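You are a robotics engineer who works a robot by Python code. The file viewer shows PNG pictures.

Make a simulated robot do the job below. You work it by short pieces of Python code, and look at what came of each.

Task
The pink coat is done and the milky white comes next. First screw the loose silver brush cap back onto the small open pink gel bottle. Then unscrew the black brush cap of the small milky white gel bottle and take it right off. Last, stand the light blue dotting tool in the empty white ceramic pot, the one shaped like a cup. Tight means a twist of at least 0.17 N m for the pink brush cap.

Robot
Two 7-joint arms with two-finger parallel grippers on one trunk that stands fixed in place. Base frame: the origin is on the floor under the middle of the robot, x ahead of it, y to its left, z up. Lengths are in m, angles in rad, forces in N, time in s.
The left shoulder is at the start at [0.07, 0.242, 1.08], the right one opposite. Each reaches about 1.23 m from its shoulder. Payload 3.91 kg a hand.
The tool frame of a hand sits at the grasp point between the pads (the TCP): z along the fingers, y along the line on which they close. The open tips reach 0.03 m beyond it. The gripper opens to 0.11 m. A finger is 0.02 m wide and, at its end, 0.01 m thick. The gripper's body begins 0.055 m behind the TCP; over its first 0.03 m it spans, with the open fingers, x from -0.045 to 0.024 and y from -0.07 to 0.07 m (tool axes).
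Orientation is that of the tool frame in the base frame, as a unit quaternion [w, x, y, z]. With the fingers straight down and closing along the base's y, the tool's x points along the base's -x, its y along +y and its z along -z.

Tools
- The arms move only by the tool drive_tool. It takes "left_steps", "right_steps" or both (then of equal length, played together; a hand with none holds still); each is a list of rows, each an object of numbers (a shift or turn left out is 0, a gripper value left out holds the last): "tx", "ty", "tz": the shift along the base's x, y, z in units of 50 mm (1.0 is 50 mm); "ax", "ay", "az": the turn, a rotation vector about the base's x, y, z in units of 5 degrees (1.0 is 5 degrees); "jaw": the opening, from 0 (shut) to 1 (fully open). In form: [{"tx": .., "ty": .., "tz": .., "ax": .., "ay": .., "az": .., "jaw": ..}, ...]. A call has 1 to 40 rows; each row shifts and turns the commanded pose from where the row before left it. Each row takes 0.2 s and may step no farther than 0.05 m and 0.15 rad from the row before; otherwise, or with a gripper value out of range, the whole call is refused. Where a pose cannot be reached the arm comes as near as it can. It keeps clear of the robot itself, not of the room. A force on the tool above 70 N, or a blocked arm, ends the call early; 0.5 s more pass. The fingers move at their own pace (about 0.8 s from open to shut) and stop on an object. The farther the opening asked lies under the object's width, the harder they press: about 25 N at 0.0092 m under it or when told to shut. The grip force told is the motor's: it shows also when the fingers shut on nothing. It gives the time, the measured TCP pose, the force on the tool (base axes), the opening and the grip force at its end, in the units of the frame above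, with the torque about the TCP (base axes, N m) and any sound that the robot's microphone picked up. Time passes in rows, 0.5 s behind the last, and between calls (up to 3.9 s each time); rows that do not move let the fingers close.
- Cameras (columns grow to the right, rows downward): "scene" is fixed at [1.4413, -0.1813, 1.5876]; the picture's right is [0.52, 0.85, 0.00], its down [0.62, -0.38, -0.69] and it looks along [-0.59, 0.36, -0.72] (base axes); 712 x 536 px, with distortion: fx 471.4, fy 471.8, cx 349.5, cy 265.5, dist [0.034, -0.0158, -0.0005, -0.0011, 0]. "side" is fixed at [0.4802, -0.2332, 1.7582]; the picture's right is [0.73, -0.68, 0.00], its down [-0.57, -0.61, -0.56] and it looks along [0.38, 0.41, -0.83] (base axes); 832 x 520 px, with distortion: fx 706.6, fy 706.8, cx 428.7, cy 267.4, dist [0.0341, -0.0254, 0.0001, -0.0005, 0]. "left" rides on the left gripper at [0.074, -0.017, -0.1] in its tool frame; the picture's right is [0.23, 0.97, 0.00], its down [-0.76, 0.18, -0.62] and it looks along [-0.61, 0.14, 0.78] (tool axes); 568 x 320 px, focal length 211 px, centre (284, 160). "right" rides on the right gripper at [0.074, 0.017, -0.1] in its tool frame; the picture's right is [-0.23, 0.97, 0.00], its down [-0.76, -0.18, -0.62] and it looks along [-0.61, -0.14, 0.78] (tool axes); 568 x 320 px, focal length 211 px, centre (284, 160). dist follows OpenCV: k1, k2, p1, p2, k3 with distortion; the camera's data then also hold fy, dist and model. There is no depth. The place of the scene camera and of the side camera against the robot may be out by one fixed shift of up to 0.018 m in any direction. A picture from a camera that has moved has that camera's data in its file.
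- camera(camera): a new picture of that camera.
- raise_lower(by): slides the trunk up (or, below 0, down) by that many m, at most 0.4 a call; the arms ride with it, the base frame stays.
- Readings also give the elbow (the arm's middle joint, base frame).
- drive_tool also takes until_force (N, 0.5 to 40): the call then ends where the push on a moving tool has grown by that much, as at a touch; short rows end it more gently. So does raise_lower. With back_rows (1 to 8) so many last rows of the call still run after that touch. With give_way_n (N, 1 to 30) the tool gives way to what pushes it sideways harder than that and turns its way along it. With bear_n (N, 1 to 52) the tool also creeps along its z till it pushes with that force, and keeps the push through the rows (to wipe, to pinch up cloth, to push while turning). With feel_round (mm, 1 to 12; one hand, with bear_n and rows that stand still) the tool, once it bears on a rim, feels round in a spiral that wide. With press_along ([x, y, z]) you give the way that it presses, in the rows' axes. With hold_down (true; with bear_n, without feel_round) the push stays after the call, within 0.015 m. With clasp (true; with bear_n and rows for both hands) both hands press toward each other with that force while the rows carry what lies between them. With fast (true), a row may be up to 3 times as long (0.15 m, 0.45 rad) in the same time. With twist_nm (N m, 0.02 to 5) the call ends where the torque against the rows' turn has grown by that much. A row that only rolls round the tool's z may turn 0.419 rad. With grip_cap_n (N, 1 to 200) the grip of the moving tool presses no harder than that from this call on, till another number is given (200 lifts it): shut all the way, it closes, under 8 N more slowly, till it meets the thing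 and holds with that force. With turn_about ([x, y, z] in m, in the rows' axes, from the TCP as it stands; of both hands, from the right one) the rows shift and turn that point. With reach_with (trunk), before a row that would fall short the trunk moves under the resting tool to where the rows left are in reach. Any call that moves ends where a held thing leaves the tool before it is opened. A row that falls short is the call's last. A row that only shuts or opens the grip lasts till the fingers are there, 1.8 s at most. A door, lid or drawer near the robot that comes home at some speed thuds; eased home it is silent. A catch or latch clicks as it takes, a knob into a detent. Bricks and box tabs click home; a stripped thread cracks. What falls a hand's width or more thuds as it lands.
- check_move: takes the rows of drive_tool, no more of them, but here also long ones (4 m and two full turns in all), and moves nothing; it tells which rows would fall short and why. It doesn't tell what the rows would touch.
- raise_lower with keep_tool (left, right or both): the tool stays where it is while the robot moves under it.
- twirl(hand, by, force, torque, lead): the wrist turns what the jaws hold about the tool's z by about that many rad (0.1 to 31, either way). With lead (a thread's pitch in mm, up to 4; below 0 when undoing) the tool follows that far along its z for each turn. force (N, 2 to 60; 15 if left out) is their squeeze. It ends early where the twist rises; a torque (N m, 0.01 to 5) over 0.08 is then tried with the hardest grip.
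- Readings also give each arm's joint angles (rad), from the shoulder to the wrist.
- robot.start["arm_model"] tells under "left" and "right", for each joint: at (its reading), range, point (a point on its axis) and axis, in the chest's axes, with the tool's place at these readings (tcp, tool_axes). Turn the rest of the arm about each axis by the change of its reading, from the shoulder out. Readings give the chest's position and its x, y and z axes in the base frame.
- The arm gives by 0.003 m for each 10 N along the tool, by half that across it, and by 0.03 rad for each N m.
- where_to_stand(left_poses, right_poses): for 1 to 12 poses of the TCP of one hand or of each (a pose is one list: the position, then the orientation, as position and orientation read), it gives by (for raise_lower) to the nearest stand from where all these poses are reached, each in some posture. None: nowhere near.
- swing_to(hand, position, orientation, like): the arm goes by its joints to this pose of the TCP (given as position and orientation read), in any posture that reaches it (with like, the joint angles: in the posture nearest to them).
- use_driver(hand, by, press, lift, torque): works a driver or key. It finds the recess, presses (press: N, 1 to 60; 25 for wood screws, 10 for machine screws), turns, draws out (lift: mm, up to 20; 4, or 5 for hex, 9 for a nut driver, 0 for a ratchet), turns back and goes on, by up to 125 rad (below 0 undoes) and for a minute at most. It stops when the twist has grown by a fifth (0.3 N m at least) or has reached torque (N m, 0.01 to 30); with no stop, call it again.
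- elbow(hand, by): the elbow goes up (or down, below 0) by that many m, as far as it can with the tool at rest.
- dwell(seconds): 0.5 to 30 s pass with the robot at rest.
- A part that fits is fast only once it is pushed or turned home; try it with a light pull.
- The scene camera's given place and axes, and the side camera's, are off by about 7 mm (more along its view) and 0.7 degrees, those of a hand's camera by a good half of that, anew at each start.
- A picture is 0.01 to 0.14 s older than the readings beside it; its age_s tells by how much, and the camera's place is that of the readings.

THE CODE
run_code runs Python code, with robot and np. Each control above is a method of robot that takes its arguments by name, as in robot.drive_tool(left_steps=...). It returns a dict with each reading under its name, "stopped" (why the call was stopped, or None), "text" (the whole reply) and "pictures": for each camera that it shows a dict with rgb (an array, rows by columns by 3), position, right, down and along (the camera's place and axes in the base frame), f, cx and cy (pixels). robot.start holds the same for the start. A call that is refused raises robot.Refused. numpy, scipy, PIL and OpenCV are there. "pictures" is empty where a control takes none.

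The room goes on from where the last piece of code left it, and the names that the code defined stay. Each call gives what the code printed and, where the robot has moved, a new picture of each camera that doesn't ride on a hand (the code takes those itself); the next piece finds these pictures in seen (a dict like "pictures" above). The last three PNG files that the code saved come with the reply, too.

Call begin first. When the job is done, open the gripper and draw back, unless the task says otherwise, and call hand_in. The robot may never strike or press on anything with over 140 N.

Request:
begin()

```text
The code runs in /workdir/runs/start0.
time: 0.0
left_position: [0.7661, 0.4863, 1.1374]
left_orientation: [-0.001, -0.001, 1.0, 0.0]
left_force: [0.4, 0.2, -0.9]
left_torque: [-0.04, -0.03, 0.0]
left_opening: 0.11
left_grasp_force: 0.0
left_joint angles: [1.648, 1.066, -1.185, 1.628, 1.634, -2.014, 0.583]
left_elbow: [0.3601, 0.6978, 1.1165]
right_position: [0.6332, -0.1021, 1.1153]
right_orientation: [-0.002, 0.0, 1.0, -0.001]
right_force: [-0.4, -0.1, 0.0]
right_torque: [-0.02, 0.02, 0.02]
right_opening: 0.1098
right_grasp_force: 0.0
right_joint angles: [1.553, 0.648, -1.07, 2.03, -1.361, 2.011, -1.717]
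right_elbow: [0.5243, -0.5447, 1.0902]
trunk travel left (down, up): [-0.525, 0.415]
chest position: [0.0108, 0.0029, 1.079]
chest axes: [[1.0, 0.0004, -0.0095], [-0.0004, 1.0, -0.0021], [0.0095, 0.0021, 1.0]]
at 0 s; pictures: scene, side
```

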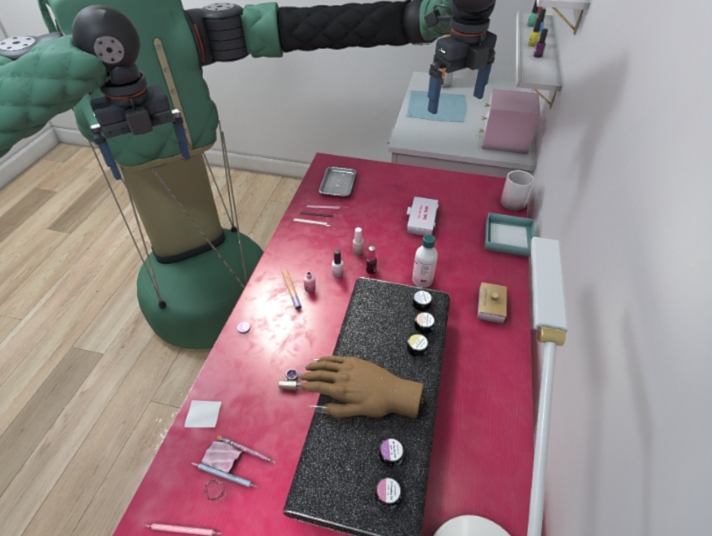

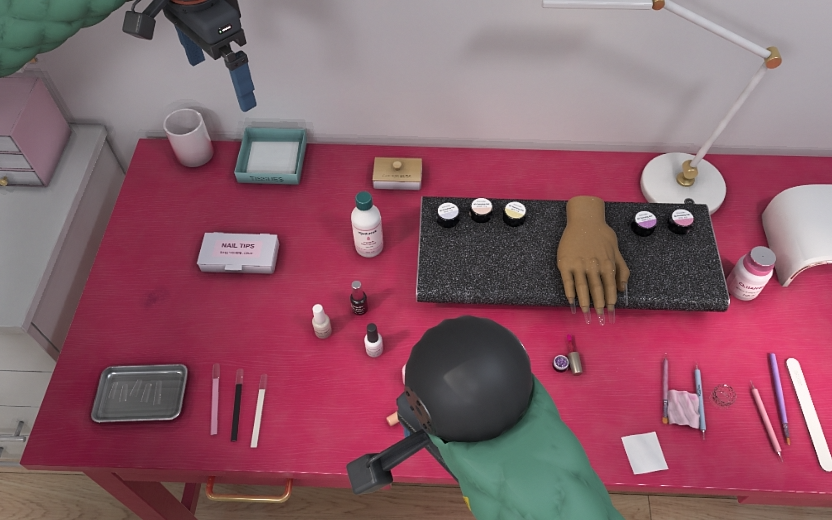

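```python
import numpy as np, cv2
from PIL import Image
print(robot.start.keys())
print(robot.start['arm_model'])
P=robot.start['pictures']
for k,v in P.items(): print(k,{a:b for a,b in v.items() if a!='rgb'})
def save(rgb,name,box=None,s=1):
    im=Image.fromarray(rgb)
    if box: im=im.crop(box)
    if s!=1: im=im.resize((int(im.width*s),int(im.height*s)),Image.LANCZOS)
    im.save(name)
save(P['scene']['rgb'],'a.png',(170,190,450,430),4)
r=robot.camera('right'); l=robot.camera('left')
print(r['text']); print({a:b for a,b in r['pictures']['right'].items() if a!='rgb'})
save(r['pictures']['right']['rgb'],'r.png',s=2)
save(l['pictures']['left']['rgb'],'l.png',s=2)
```

```text
dict_keys(['stopped', 'text', 'time', 'left_position', 'left_orientation', 'left_force', 'left_torque', 'left_opening', 'left_grasp_force', 'left_joint angles', 'left_elbow', 'right_position', 'right_orientation', 'right_force', 'right_torque', 'right_opening', 'right_grasp_force', 'right_joint angles', 'right_elbow', 'trunk travel left (down, up)', 'chest position', 'chest axes', 'pictures', 'arm_model'])
{'left': {'at': [1.64811, 1.06657, -1.18543, 1.62752, 1.63328, -2.01446, 0.58259], 'range': [[-1.15192, 2.96706], [-0.40143, 2.56563], [-2.56563, 2.56563], [0.03491, 2.51327], [-2.86234, 2.86234], [-2.00713, 2.00713], [-3.00197, 3.00197]], 'point': [[0.0598, 0.1536, 0.0016], [0.0598, 0.2403, 0.0018], [0.1378, 0.3823, 0.0089], [0.3488, 0.6971, 0.0419], [0.4876, 0.6491, 0.1149], [0.7413, 0.4802, 0.2645], [0.7422, 0.4804, 0.2095]], 'axis': [[0.0, -1.0, -0.0021], [-0.0867, -0.0021, 0.9962], [-0.4813, -0.8755, -0.0437], [0.4083, -0.1798, -0.895], [-0.7471, 0.4976, -0.4408], [-0.549, -0.8357, -0.0129], [-0.0178, -0.0037, 0.9998]], 'slides': [False, False, False, False, False, False, False], 'tcp': [0.7446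, 0.4809, 0.0745], 'tool_axes': [[-0.9998, -0.0012, -0.0179], [-0.0013, 1.0, 0.0037], [0.0178, 0.0037, -0.9998]]}, 'right': {'at': [1.55299, 0.64839, -1.07058, 2.03052, -1.36101, 2.01097, -1.71775], 'range': [[-1.15192, 2.96706], [-0.40143, 2.56563], [-2.56563, 2.56563], [0.03491, 2.51327], [-2.86234, 2.86234], [-2.00713, 2.00713], [-3.00197, 3.00197]], 'point': [[0.0598, -0.1581, 0.001], [0.0598, -0.2447, 0.0008], [0.1891, -0.3427, -0.0005], [0.5106, -0.5454, 0.0143], [0.5659, -0.4112, 0.0907], [0.6082, -0.1077, 0.2369], [0.6092, -0.1076, 0.1819]], 'axis': [[0.0, -1.0, -0.0021], [-0.0083, 0.0021, -1.0], [0.7971, -0.6038, -0.0079], [-0.2824, -0.3842, 0.879], [0.1247, 0.8938, 0.4307], [-0.9891, 0.1462, -0.0169], [0.0175, 0.0026, -0.9998]], 'slides': [False, False, False, False, False, False, False], 'tcp': [0.6115, -0.1072, 0.0469], 'tool_axes': [[-0.9998, -0.0002, -0.0175], [-0.0003, 1.0, 0.0026], [0.0175, 0.0026, -0.9998]]}}
scene {'position': array([ 1.4413, -0.1813,  1.5876]), 'right': array([0.5234, 0.8521, 0.    ]), 'down': array([ 0.6166, -0.3787, -0.6902]), 'along': array([-0.5881,  0.3612, -0.7236]), 'f': 471.4, 'cx': 349.5, 'cy': 265.5, 'fy': 471.8, 'dist': array([ 0.034 , -0.0158, -0.0005, -0.0011,  0.    ]), 'model': 'radial', 'age_s': 0.019}
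right {'position': array([ 0.5592, -0.0833,  1.215 ]), 'right': array([ 0.2263,  0.9741, -0.0026]), 'down': array([ 0.7637, -0.1758,  0.6212]), 'along': array([ 0.6047, -0.1426, -0.7836]), 'f': 210.9, 'cx': 284.0, 'cy': 160.0, 'age_s': 0.035}
left {'position': array([0.6932, 0.4682, 1.2378]), 'right': array([-0.2275,  0.9738, -0.0013]), 'down': array([0.7622, 0.1789, 0.6222]), 'along': array([ 0.6061,  0.1406, -0.7829]), 'f': 210.9, 'cx': 284.0, 'cy': 160.0, 'age_s': 0.041}
side {'position': array([ 0.4802, -0.2332,  1.7582]), 'right': array([ 0.7307, -0.6827,  0.    ]), 'down': array([-0.5667, -0.6065, -0.5578]), 'along': array([ 0.3808,  0.4075, -0.83  ]), 'f': 706.6, 'cx': 428.7, 'cy': 267.4, 'fy': 706.8, 'dist': array([ 0.0341, -0.0254,  0.0001, -0.0005,  0.    ]), 'model': 'radial', 'age_s': 0.021}
Traceback (most recent call last):
  File "code1", line 14, in <module>
    r=robot.camera('right'); l=robot.camera('left')
TypeError: Robot.__getattr__.<locals>.call() takes 0 positional arguments but 1 was given
at 0 s; pictures: a.png
```

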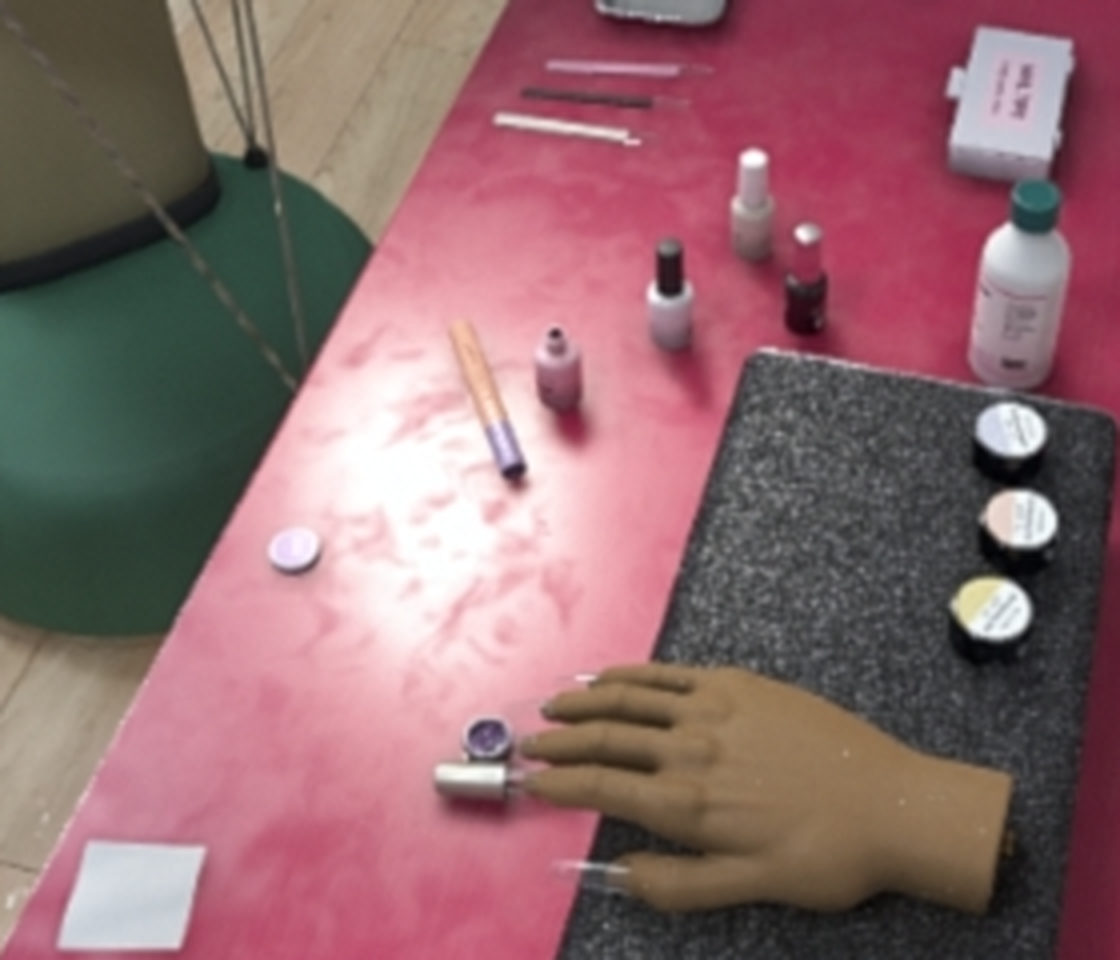

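```python
save(P['right']['rgb'],'r.png',s=2)
save(P['left']['rgb'],'l.png',s=2)
save(P['side']['rgb'],'a.png',(520,280,832,490),4)
```

```text
at 0 s; pictures: r.png, l.png, a.png
```

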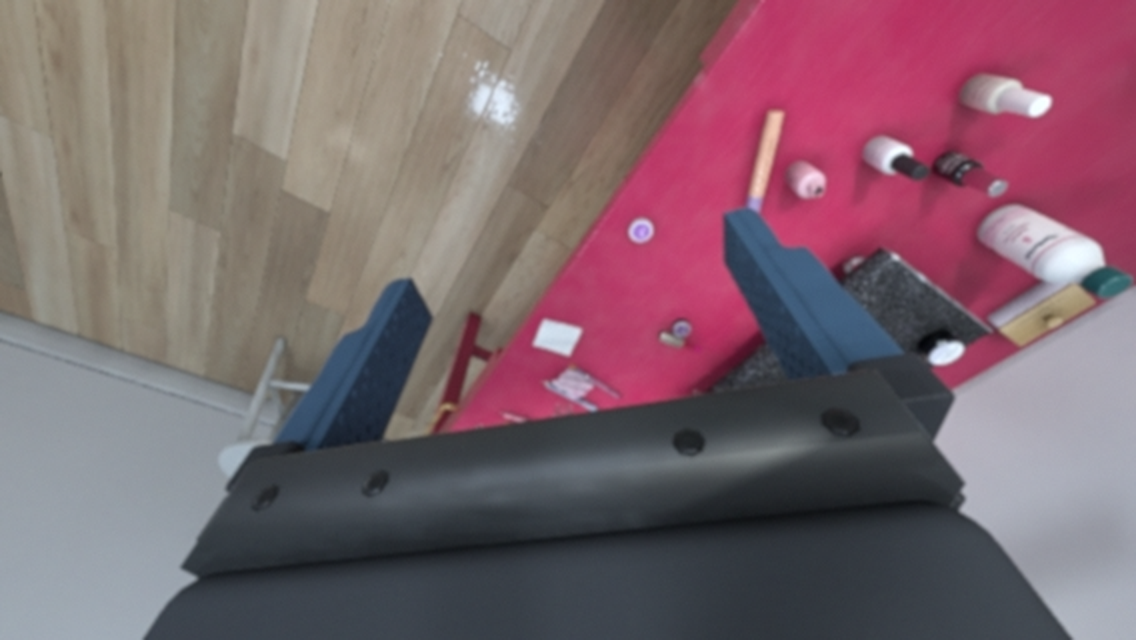

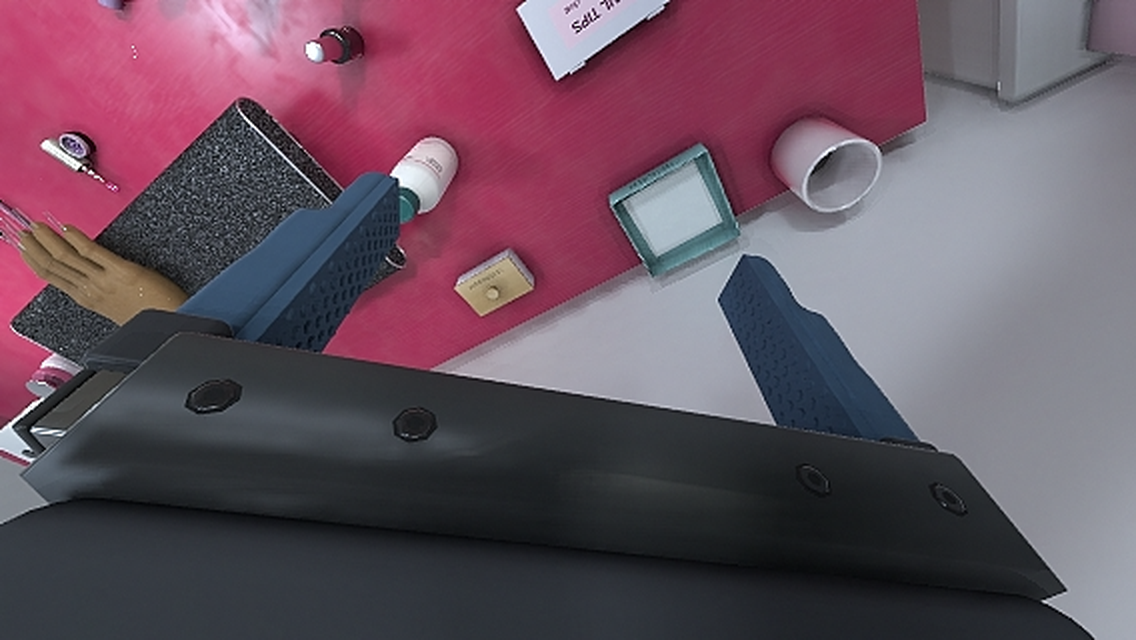

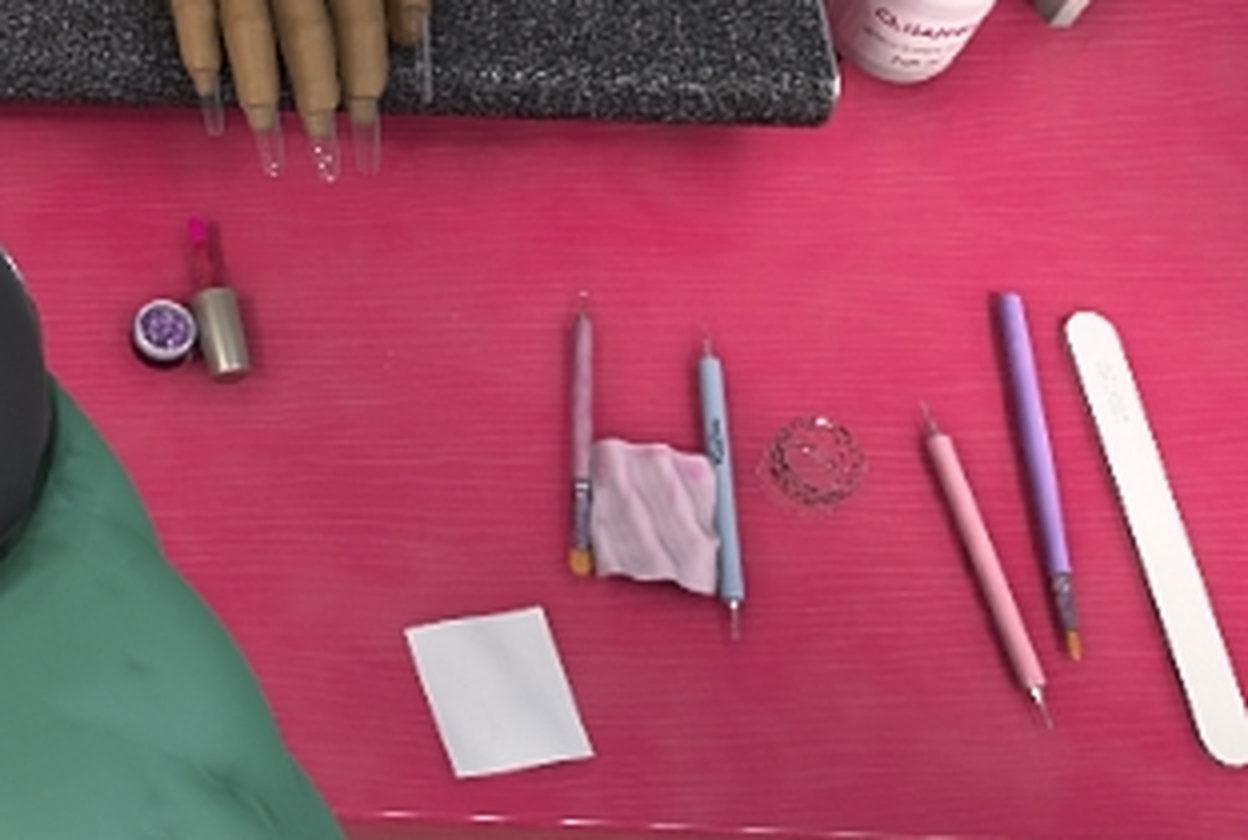

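```python
from scipy.spatial.transform import Rotation as Rot
def ray(c,u,v):
    fy=c.get('fy',c['f'])
    if 'dist' in c:
        K=np.array([[c['f'],0,c['cx']],[0,fy,c['cy']],[0,0,1.]])
        x,y=cv2.undistortPoints(np.array([[[u,v]]],float),K,np.array(c['dist'],float))[0,0]
    else: x,y=(u-c['cx'])/c['f'],(v-c['cy'])/fy
    d=np.array(c['right'])*x+np.array(c['down'])*y+np.array(c['along'])
    return np.array(c['position'],float),d/np.linalg.norm(d)
def onz(c,u,v,z):
    o,d=ray(c,u,v); return o+d*(z-o[2])/d[2]
def tri(*obs):
    A=np.zeros((3,3));b=np.zeros(3);R=[]
    for c,u,v in obs:
        o,d=ray(c,u,v);M=np.eye(3)-np.outer(d,d);A+=M;b+=M@o;R.append((o,M))
    p=np.linalg.solve(A,b)
    return p,[round(float(np.linalg.norm(M@(p-o))),4) for o,M in R]
def proj(c,p):
    q=np.array(p)-c['position'];x,y,z=q@c['right'],q@c['down'],q@c['along']
    x/=z;y/=z
    if 'dist' in c:
        k1,k2,p1,p2,k3=c['dist'];r2=x*x+y*y;f=1+k1*r2+k2*r2*r2
        x,y=x*f+2*p1*x*y+p2*(r2+2*x*x),y*f+p1*(r2+2*y*y)+2*p2*x*y
    return np.array([c['cx']+c['f']*x,c['cy']+c.get('fy',c['f'])*y])
np.set_printoptions(precision=4,suppress=True)
sc,sd,cl,cr=P['scene'],P['side'],P['left'],P['right']
print('black cap top',tri((sc,337.3,251.5),(sd,371.7,326.5),(cr,459,86)))
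print('white cap top',tri((sc,358.5,229.5),(sd,317.5,308),(cr,521,52)))
print('silver top of black',tri((sc,372,248.3),(sd,355.7,285),(cr,499,94),(cl,157,25)))
print('green cap',tri((sc,429.3,239),(sd,363.5,199),(cr,556,142)))
print('glitter',tri((sc,292,374),(sd,561,362.5),(cr,341,164),(cl,37,73)))
print('cap',tri((sc,288,385),(sd,575.5,363),(cr,336,170),(cl,30,77)))
print('pink neck',tri((sc,309,273.5),(cr,409,95)))
print('paper',tri((sc,203,414),(sd,645,453),(cr,279,169)))
print('cup rim',tri((sc,520,177),(sd,183,122),(cl,422,88)))
print('blue tool',tri((sc,224,475),(sd,700,399)))
print('table corner',tri((sc,316,153),(sd,20,465)))
```

```text
black cap top (array([0.768 , 0.202 , 0.8237]), [0.0025, 0.0055, 0.0039])
white cap top (array([0.7287, 0.2846, 0.8241]), [0.003, 0.0045, 0.004])
silver top of black (array([0.7946, 0.2747, 0.825 ]), [0.0057, 0.0077, 0.0019, 0.0123])
green cap (array([0.8915, 0.3626, 0.8828]), [0.0017, 0.0036, 0.0033])
glitter (array([ 0.9581, -0.0187,  0.763 ]), [0.0059, 0.0073, 0.0041, 0.0105])
cap (array([ 0.9737, -0.0355,  0.764 ]), [0.0082, 0.0074, 0.0056, 0.0137])
pink neck (array([0.7732, 0.1226, 0.7995]), [0.0019, 0.0019])
paper (array([ 0.9476, -0.1933,  0.7522]), [0.0061, 0.0029, 0.0042])
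cup rim (array([0.7851, 0.7599, 0.8313]), [0.0014, 0.0107, 0.0114])
blue tool (array([ 1.0746, -0.2012,  0.7591]), [0.0047, 0.0047])
table corner (array([0.2812, 0.4093, 0.7485]), [0.0035, 0.0035])
at 0 s; pictures: none, as the robot has not moved
```

```python
S={}
def upd(r):
    for k,v in r.items():
        if k not in('pictures','text'): S[k]=v
    return r
upd(robot.start)
def q2R(q): return Rot.from_quat([q[1],q[2],q[3],q[0]]).as_matrix()
def R2q(R):
    x,y,z,w=Rot.from_matrix(R).as_quat(); return [float(w),float(x),float(y),float(z)]
def pose(h): return np.array(S[h+'_position'],float),q2R(S[h+'_orientation'])
def ori(yaw,pitch=90,flip=False):
    # fingers point along heading yaw, pitch deg below horizontal; camera on top / behind-far side unless flip
    a,b=np.radians(yaw),np.radians(pitch)
    hd=np.array([np.cos(a),np.sin(a),0]);up=np.array([0,0,1.])
    z=hd*np.cos(b)-up*np.sin(b); x=hd*np.sin(b)+up*np.cos(b)
    if flip: x=-x
    return np.column_stack([x,np.cross(z,x),z])
def rows_to(p0,R0,p1,R1,jaw=None,step=0.03,astep=0.12,n=None):
    d=np.array(p1)-p0; rv=Rot.from_matrix(R1@R0.T).as_rotvec()
    if n is None: n=max(1,int(np.ceil(np.linalg.norm(d)/step-1e-6)),int(np.ceil(np.linalg.norm(rv)/astep-1e-6)))
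    t=d/n/0.05; a=np.degrees(rv)/n/5
    row=dict(tx=float(t[0]),ty=float(t[1]),tz=float(t[2]),ax=float(a[0]),ay=float(a[1]),az=float(a[2]))
    if jaw is not None: row['jaw']=float(jaw)
    return [dict(row) for _ in range(n)]
def show(h,r=None):
    p,R=pose(h)
    print(h,'p',p,'z',R[:,2],'x',R[:,0],'F',S[h+'_force'],'T',S[h+'_torque'],'open',S[h+'_opening'],'gf',S[h+'_grasp_force'],'q',S[h+'_joint angles'],'stop',S.get('stopped'))
def drive(h,rows,**kw):
    r=None
    for i in range(0,len(rows),40):
        r=upd(robot.drive_tool(**{h+'_steps':rows[i:i+40]},**kw))
        if r['stopped']: print('STOP',r['stopped']);break
    return r
def go(h,p=None,R=None,jaw=None,step=0.03,astep=0.12,quiet=False,**kw):
    p0,R0=pose(h)
    p=p0 if p is None else np.array(p,float); R=R0 if R is None else R
    r=drive(h,rows_to(p0,R0,p,R,jaw,step,astep),**kw)
    if not quiet: show(h)
    return r
def chk(h,p=None,R=None):
    p0,R0=pose(h)
    p=p0 if p is None else np.array(p,float); R=R0 if R is None else R
    r=robot.check_move(**{h+'_steps':rows_to(p0,R0,p,R,None,0.05,0.15)[:40]});print(r['text'])
def cam(n):
    r=upd(robot.camera(camera=n)); c=r['pictures'][n]
    if n in('left','right'): c['tp'],c['tR']=pose(n)
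    return c
print('lamp',tri((sc,545,240),(sd,545,3)),tri((sc,551,333),(sd,657,3)))
print(ori(180,90))
r=go('right',[0.55,-0.38,1.12]);print(r['text'])
```

```text
lamp (array([1.1825, 0.2839, 1.147 ]), [0.0038, 0.0038]) (array([1.2928, 0.1752, 1.1471]), [0.002, 0.002])
[[-1.  0. -0.]
 [ 0.  1.  0.]
 [ 0.  0. -1.]]
right p [ 0.5471 -0.383   1.1193] z [-0.004 -0.002 -1.   ] x [-1.     0.     0.004] F [0.6, 0.5, -0.1] T [0.0, -0.02, 0.01] open 0.1098 gf 0.2 q [1.805, 1.285, -1.316, 2.197, -1.227, 1.911, -2.162] stop None
time: 3.3
left_position: [0.7655, 0.4845, 1.1381]
left_orientation: [-0.001, -0.001, 1.0, 0.0]
left_force: [-0.3, -0.2, 0.2]
left_torque: [0.01, -0.03, 0.01]
left_opening: 0.11
left_grasp_force: 0.1
left_joint angles: [1.648, 1.068, -1.192, 1.625, 1.634, -2.009, 0.579]
left_elbow: [0.3613, 0.6984, 1.1188]
right_position: [0.5471, -0.383, 1.1193]
right_orientation: [-0.002, 0.0, 1.0, -0.001]
right_force: [0.6, 0.5, -0.1]
right_torque: [0.0, -0.02, 0.01]
right_opening: 0.1098
right_grasp_force: 0.2
right_joint angles: [1.805, 1.285, -1.316, 2.197, -1.227, 1.911, -2.162]
right_elbow: [0.2491, -0.7498, 1.1344]
right joints allow a turn about the tool's z of: [5.236, -0.873]
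trunk travel left (down, up): [-0.525, 0.415]
chest position: [0.008, -0.002, 1.0807]
chest axes: [[1.0, -0.0001, -0.0077], [0.0001, 1.0, -0.0001], [0.0077, 0.0001, 1.0]]
at 3 s; pictures: scene, side
```

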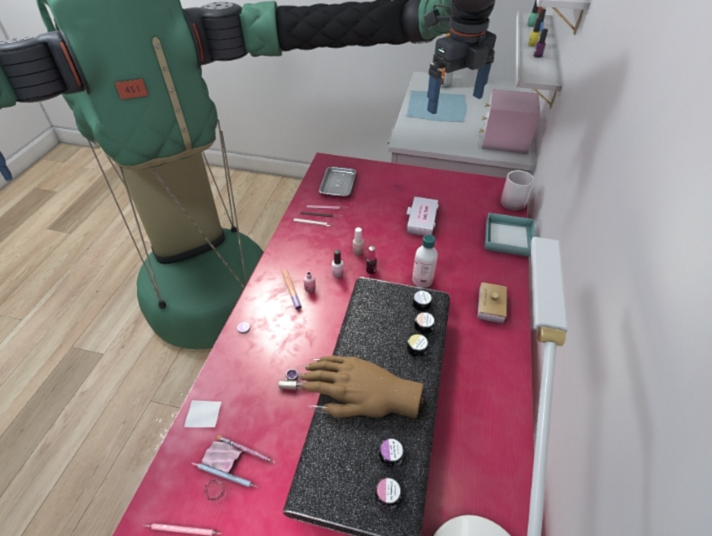

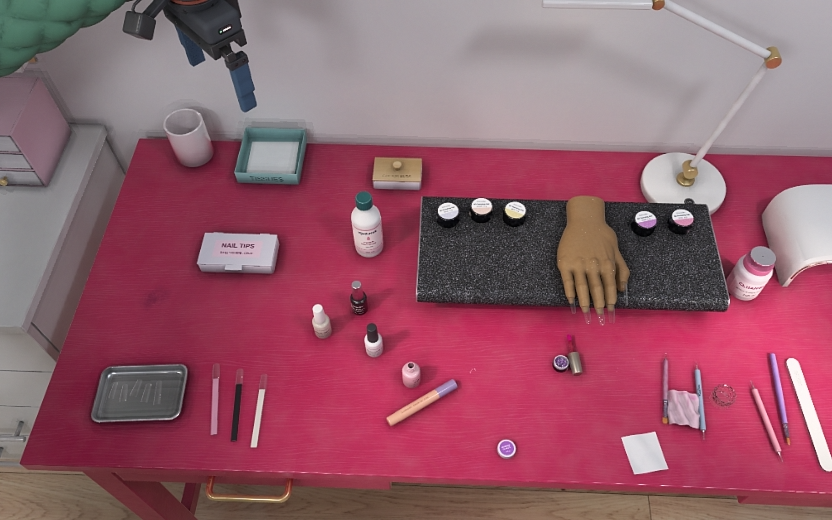

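```python
sc,sd=seen['scene'],seen['side']; sc0,sd0=sc,sd
print('rest FL',tri((sc,357,279),(sd,417,297)))
print('rest FR',tri((sc,285,511),(sd,728,305)))
print('rest BL',tri((sc,449,293),(sd,422,197)))
print('mid finger tip',tri((sc,301,376),(sd,586,311)))
print('index tip',tri((sc,302,386),(sd,600,313)))
print('knuckle',tri((sc,345,377),(sd,585,262)))
print('lid',tri((sc,243.5,327.5),(sd,506.5,448)))
print('pink neck',tri((sc,309,273.5),(sd,411,366.5)))
print('orange ends',tri((sc,285,270),(sd,389,420)),tri((sc,298,308),(sd,455,384)))
print('cap ends',tri((sc,279,384.5),(sd,577,373)),tri((sc,297,385.5),(sd,573.5,352.5)))
print('blue ends',tri((sc,192,463.5),(sd,703.7,439)),tri((sc,256,487),(sd,696.5,363)))
chk('left',[0.80,0.15,1.0],ori(227,90))
chk('left',[0.94,-0.05,0.92],ori(227,90))
print(S.keys())
save(sd['rgb'],'a.png',(290,260,610,470),4)
```

```text
rest FL (array([0.8594, 0.1974, 0.819 ]), [0.0022, 0.0022])
rest FR (array([ 1.199 , -0.1416,  0.8205]), [0.004, 0.004])
rest BL (array([0.9992, 0.3385, 0.8236]), [0.0007, 0.0007])
mid finger tip (array([ 1.019 , -0.0131,  0.8401]), [0.0115, 0.0115])
index tip (array([ 1.0354, -0.0239,  0.8345]), [0.0073, 0.0073])
knuckle (array([1.073 , 0.0429, 0.8606]), [0.0076, 0.0076])
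lid (array([ 0.8053, -0.0546,  0.7596]), [0.0041, 0.0041])
pink neck (array([0.7773, 0.1211, 0.8042]), [0.0023, 0.0023])
orange ends (array([0.7068, 0.0922, 0.7681]), [0.0027, 0.0027]) (array([0.8202, 0.0685, 0.761 ]), [0.0033, 0.0033])
cap ends (array([ 0.9703, -0.0484,  0.7618]), [0.005, 0.005]) (array([ 0.9921, -0.0212,  0.7642]), [0.0039, 0.0039])
blue ends (array([ 1.0269, -0.2411,  0.758 ]), [0.0046, 0.0046]) (array([ 1.121 , -0.1628,  0.7589]), [0.0049, 0.0049])
every row is in reach
every row is in reach
dict_keys(['stopped', 'time', 'left_position', 'left_orientation', 'left_force', 'left_torque', 'left_opening', 'left_grasp_force', 'left_joint angles', 'left_elbow', 'right_position', 'right_orientation', 'right_force', 'right_torque', 'right_opening', 'right_grasp_force', 'right_joint angles', 'right_elbow', 'trunk travel left (down, up)', 'chest position', 'chest axes', 'arm_model', "right joints allow a turn about the tool's z of"])
at 3 s; pictures: scene, side, a.png
```

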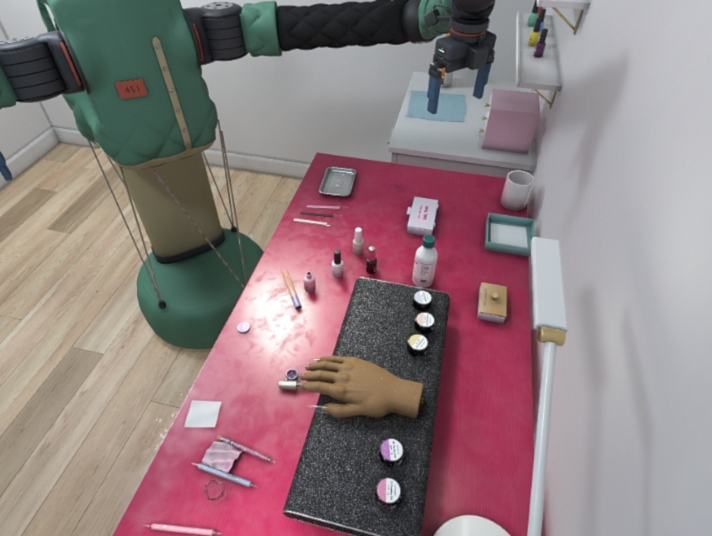

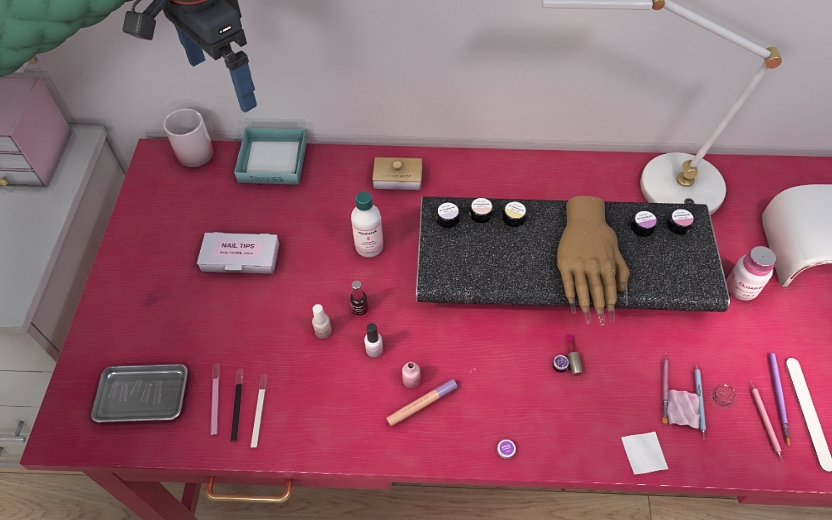

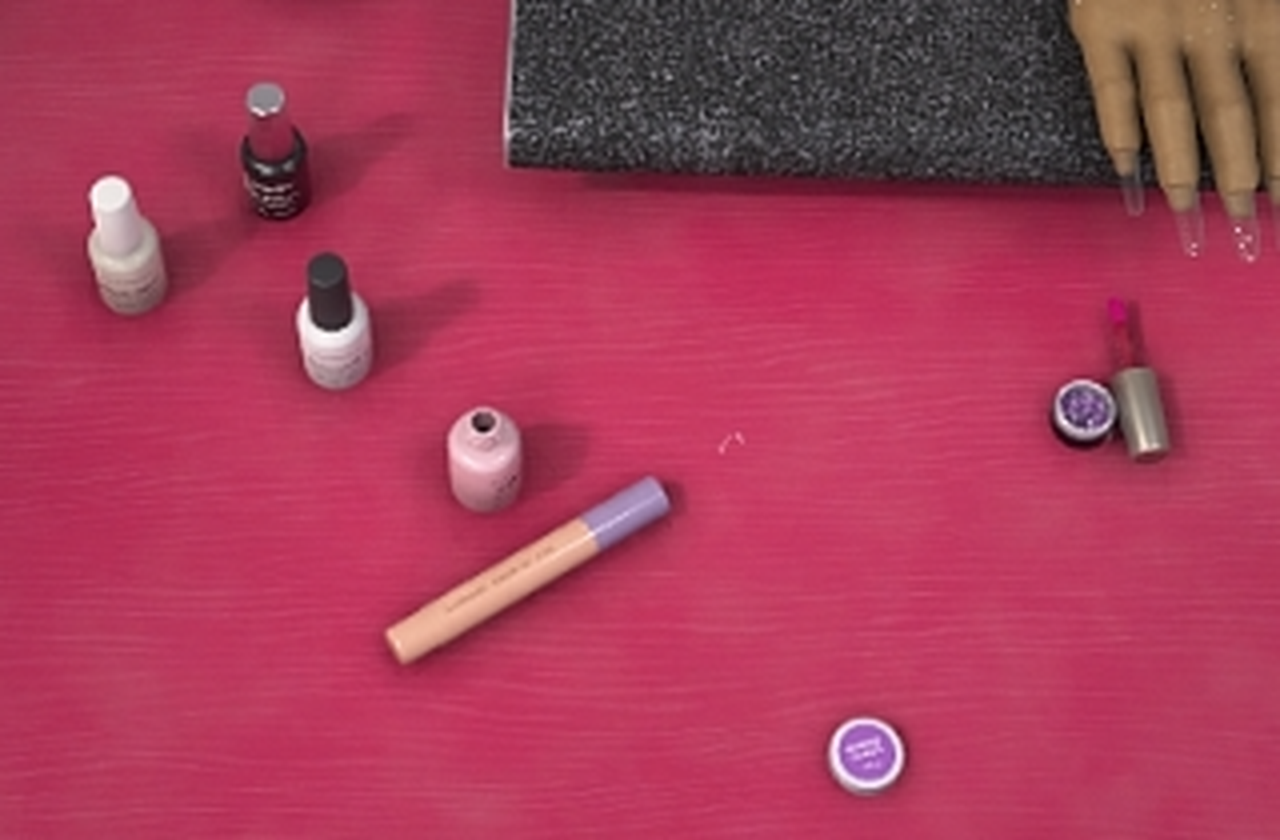

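```python
V={}
go('left',[0.76,0.15,1.0],ori(227,90))
go('left',[0.76,0.13,0.90],ori(227,90))
V['b1']=cam('left'); save(V['b1']['rgb'],'l1.png',s=2)
go('left',[0.86,0.02,0.92],ori(227,90))
V['b2']=cam('left'); save(V['b2']['rgb'],'l2.png',s=2)
go('left',[0.95,-0.06,0.89],ori(227,90))
V['b3']=cam('left'); save(V['b3']['rgb'],'l3.png',s=2)
```

```text
left p [0.7577 0.1523 1.0002] z [ 0.0018  0.0008 -1.    ] x [-0.6849 -0.7286 -0.0018] F [0.1, -0.2, 0.7] T [0.02, 0.02, 0.01] open 0.11 gf 0.1 q [1.689, 0.737, -1.499, 1.831, 1.684, -1.689, 1.918] stop None
left p [0.7587 0.1284 0.8991] z [ 0.0002  0.0045 -1.    ] x [-0.6797 -0.7335 -0.0034] F [-0.1, 0.0, 1.5] T [0.01, 0.03, 0.03] open 0.11 gf 0.1 q [1.567, 0.709, -1.545, 1.843, 1.566, -1.592, 1.96] stop None
left p [0.866  0.0188 0.9222] z [-0.0023 -0.0097 -0.9999] x [-0.6783 -0.7347  0.0087] F [-0.6, 0.9, 0.3] T [0.05, -0.01, 0.04] open 0.11 gf 0.1 q [1.576, 0.436, -1.517, 1.487, 1.571, -1.614, 1.874] stop None
left p [ 0.948  -0.0596  0.8899] z [-0.0021  0.01   -0.9999] x [-0.6862 -0.7274 -0.0058] F [0.2, -0.6, -0.2] T [-0.02, 0.02, -0.01] open 0.11 gf 0.1 q [1.555, 0.206, -1.524, 1.129, 1.527, -1.606, 1.737] stop None
at 12 s; pictures: scene, side, l1.png, l2.png, l3.png
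```

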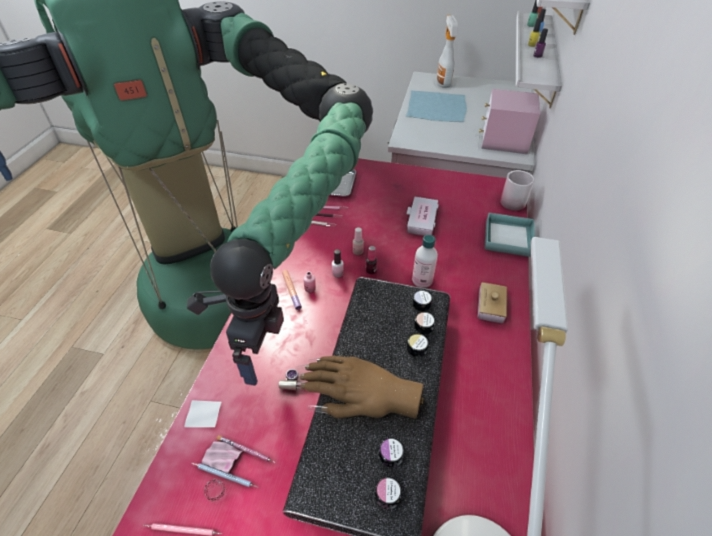

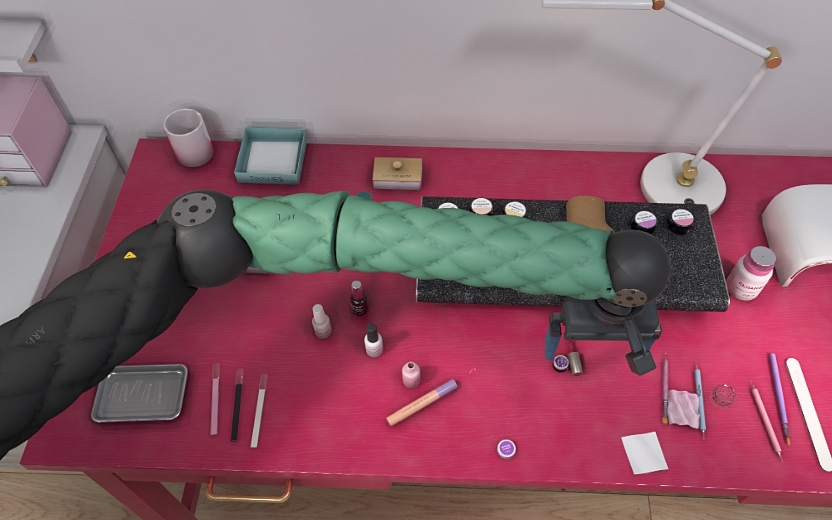

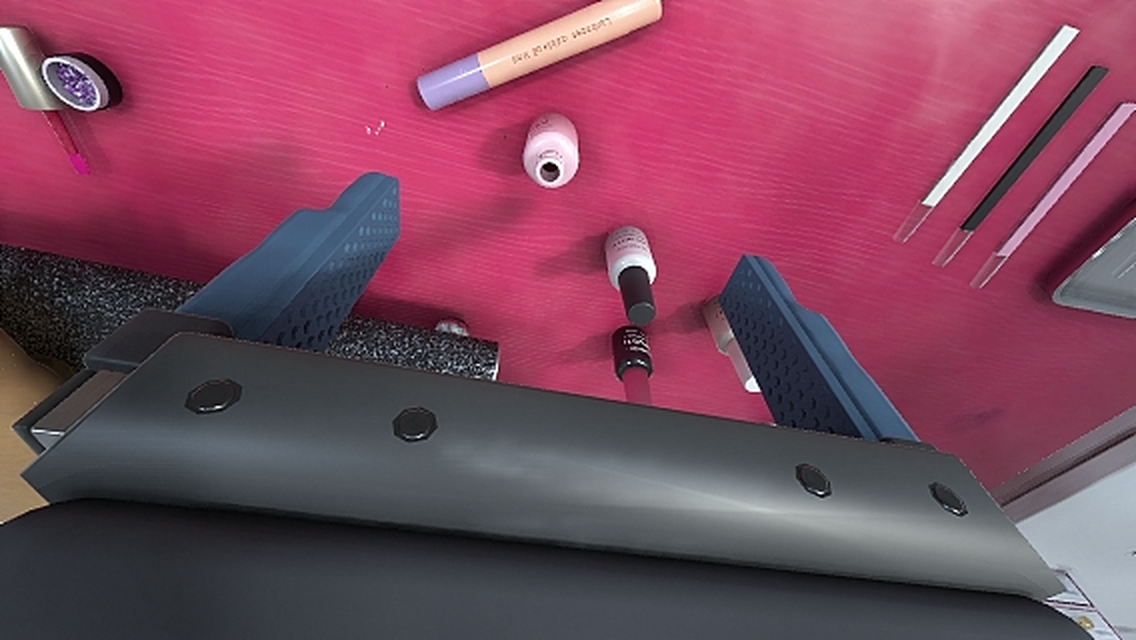

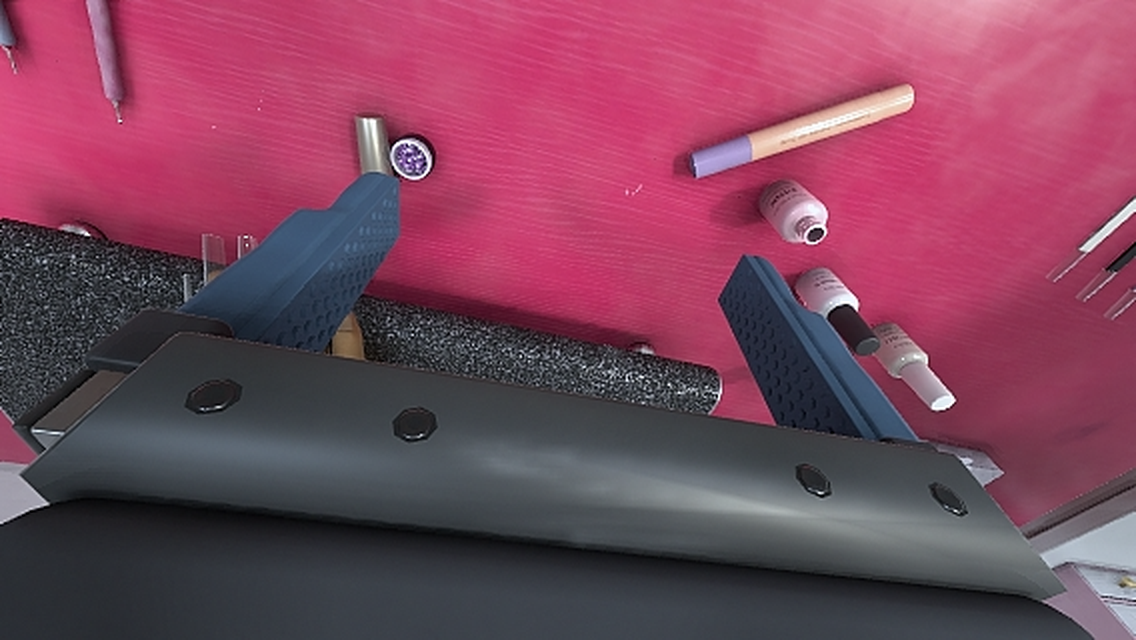

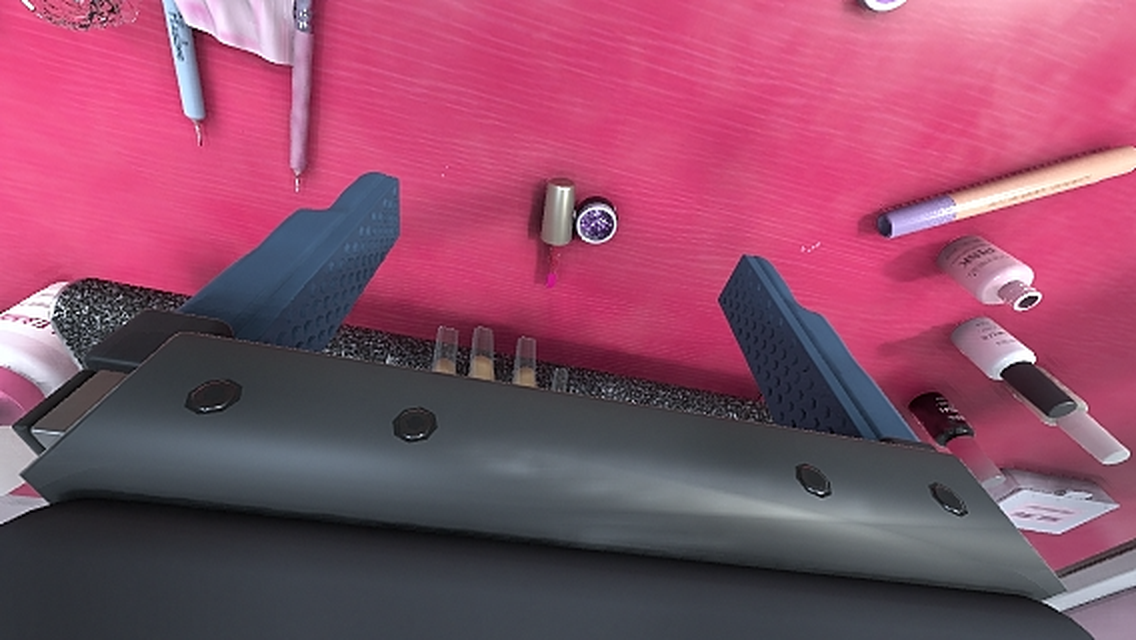

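```python
def settle(h,p,R,n=2,tol=0.0007):
    for i in range(n):
        p0,R0=pose(h)
        if np.linalg.norm(p0-p)<tol and Rot.from_matrix(R@R0.T).magnitude()<0.006: break
        drive(h,rows_to(p0,R0,p,R)+[{'tx':0}])
    show(h)
for k in 'b1','b2','b3': print(V[k]['tp'],V[k]['position'])
upd(robot.dwell(seconds=0.5));show('left')
go('left',[0.90,0.0,0.93],ori(137,90))
upd(robot.dwell(seconds=0.5));show('left')
V['b4']=cam('left'); save(V['b4']['rgb'],'l1.png',s=2)
go('left',[0.83,0.03,0.93],ori(47,90))
upd(robot.dwell(seconds=0.5));show('left')
V['b5']=cam('left'); save(V['b5']['rgb'],'l2.png',s=2)
go('left',[0.85,0.06,0.93],ori(-20,90))
upd(robot.dwell(seconds=0.5));show('left')
V['b6']=cam('left'); save(V['b6']['rgb'],'l3.png',s=2)
```

```text
[0.7587 0.1284 0.8991] [0.7227 0.0615 0.9995]
[0.866  0.0188 0.9222] [ 0.8289 -0.0464  1.0236]
[ 0.948  -0.0596  0.8899] [ 0.9111 -0.1272  0.988 ]
left p [ 0.9488 -0.0612  0.8892] z [ 0.0013  0.0071 -1.    ] x [-0.6862 -0.7274 -0.0061] F [-0.8, 0.2, -0.7] T [0.0, 0.01, 0.0] open 0.11 gf 0.1 q [1.555, 0.206, -1.524, 1.131, 1.525, -1.6, 1.738] stop None
left p [0.8984 0.0032 0.93  ] z [ 0.0015  0.0037 -1.    ] x [-0.7348  0.6783  0.0015] F [-0.2, -0.5, -0.1] T [0.0, -0.03, 0.01] open 0.11 gf 0.0 q [1.599, 0.372, -1.524, 1.368, 1.578, -1.628, 0.251] stop None
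left p [0.8987 0.0028 0.9304] z [ 0.0015  0.0037 -1.    ] x [-0.7348  0.6783  0.0015] F [0.7, 1.0, 0.6] T [0.0, 0.0, -0.02] open 0.11 gf 0.1 q [1.599, 0.37, -1.524, 1.367, 1.578, -1.628, 0.251] stop None
left p [0.8312 0.0267 0.9295] z [-0.0039  0.0092 -1.    ] x [0.6881 0.7256 0.0039] F [0.8, -0.1, 0.6] T [0.01, -0.01, 0.01] open 0.11 gf 0.1 q [1.595, 0.478, -1.511, 1.588, 1.587, -1.644, -1.218] stop None
left p [0.8307 0.028  0.9311] z [-0.004   0.0092 -0.9999] x [0.6862 0.7274 0.004 ] F [-0.3, 0.2, -0.7] T [0.0, -0.05, 0.01] open 0.11 gf 0.1 q [1.595, 0.48, -1.51, 1.59, 1.587, -1.646, -1.215] stop None
left p [0.8496 0.0622 0.9287] z [-0.0125 -0.0019 -0.9999] x [ 0.9408 -0.3389 -0.0111] F [0.2, 1.1, -0.4] T [0.01, 0.02, 0.01] open 0.11 gf 0.1 q [1.574, 0.513, -1.491, 1.557, 1.578, -1.649, -2.443] stop None
left p [0.8495 0.0622 0.9289] z [-0.0125 -0.0019 -0.9999] x [ 0.9414 -0.3371 -0.0111] F [0.1, -0.9, -0.4] T [0.04, 0.02, -0.03] open 0.11 gf 0.1 q [1.574, 0.513, -1.491, 1.557, 1.578, -1.649, -2.442] stop None
at 23 s; pictures: scene, side, l1.png, l2.png, l3.png
```

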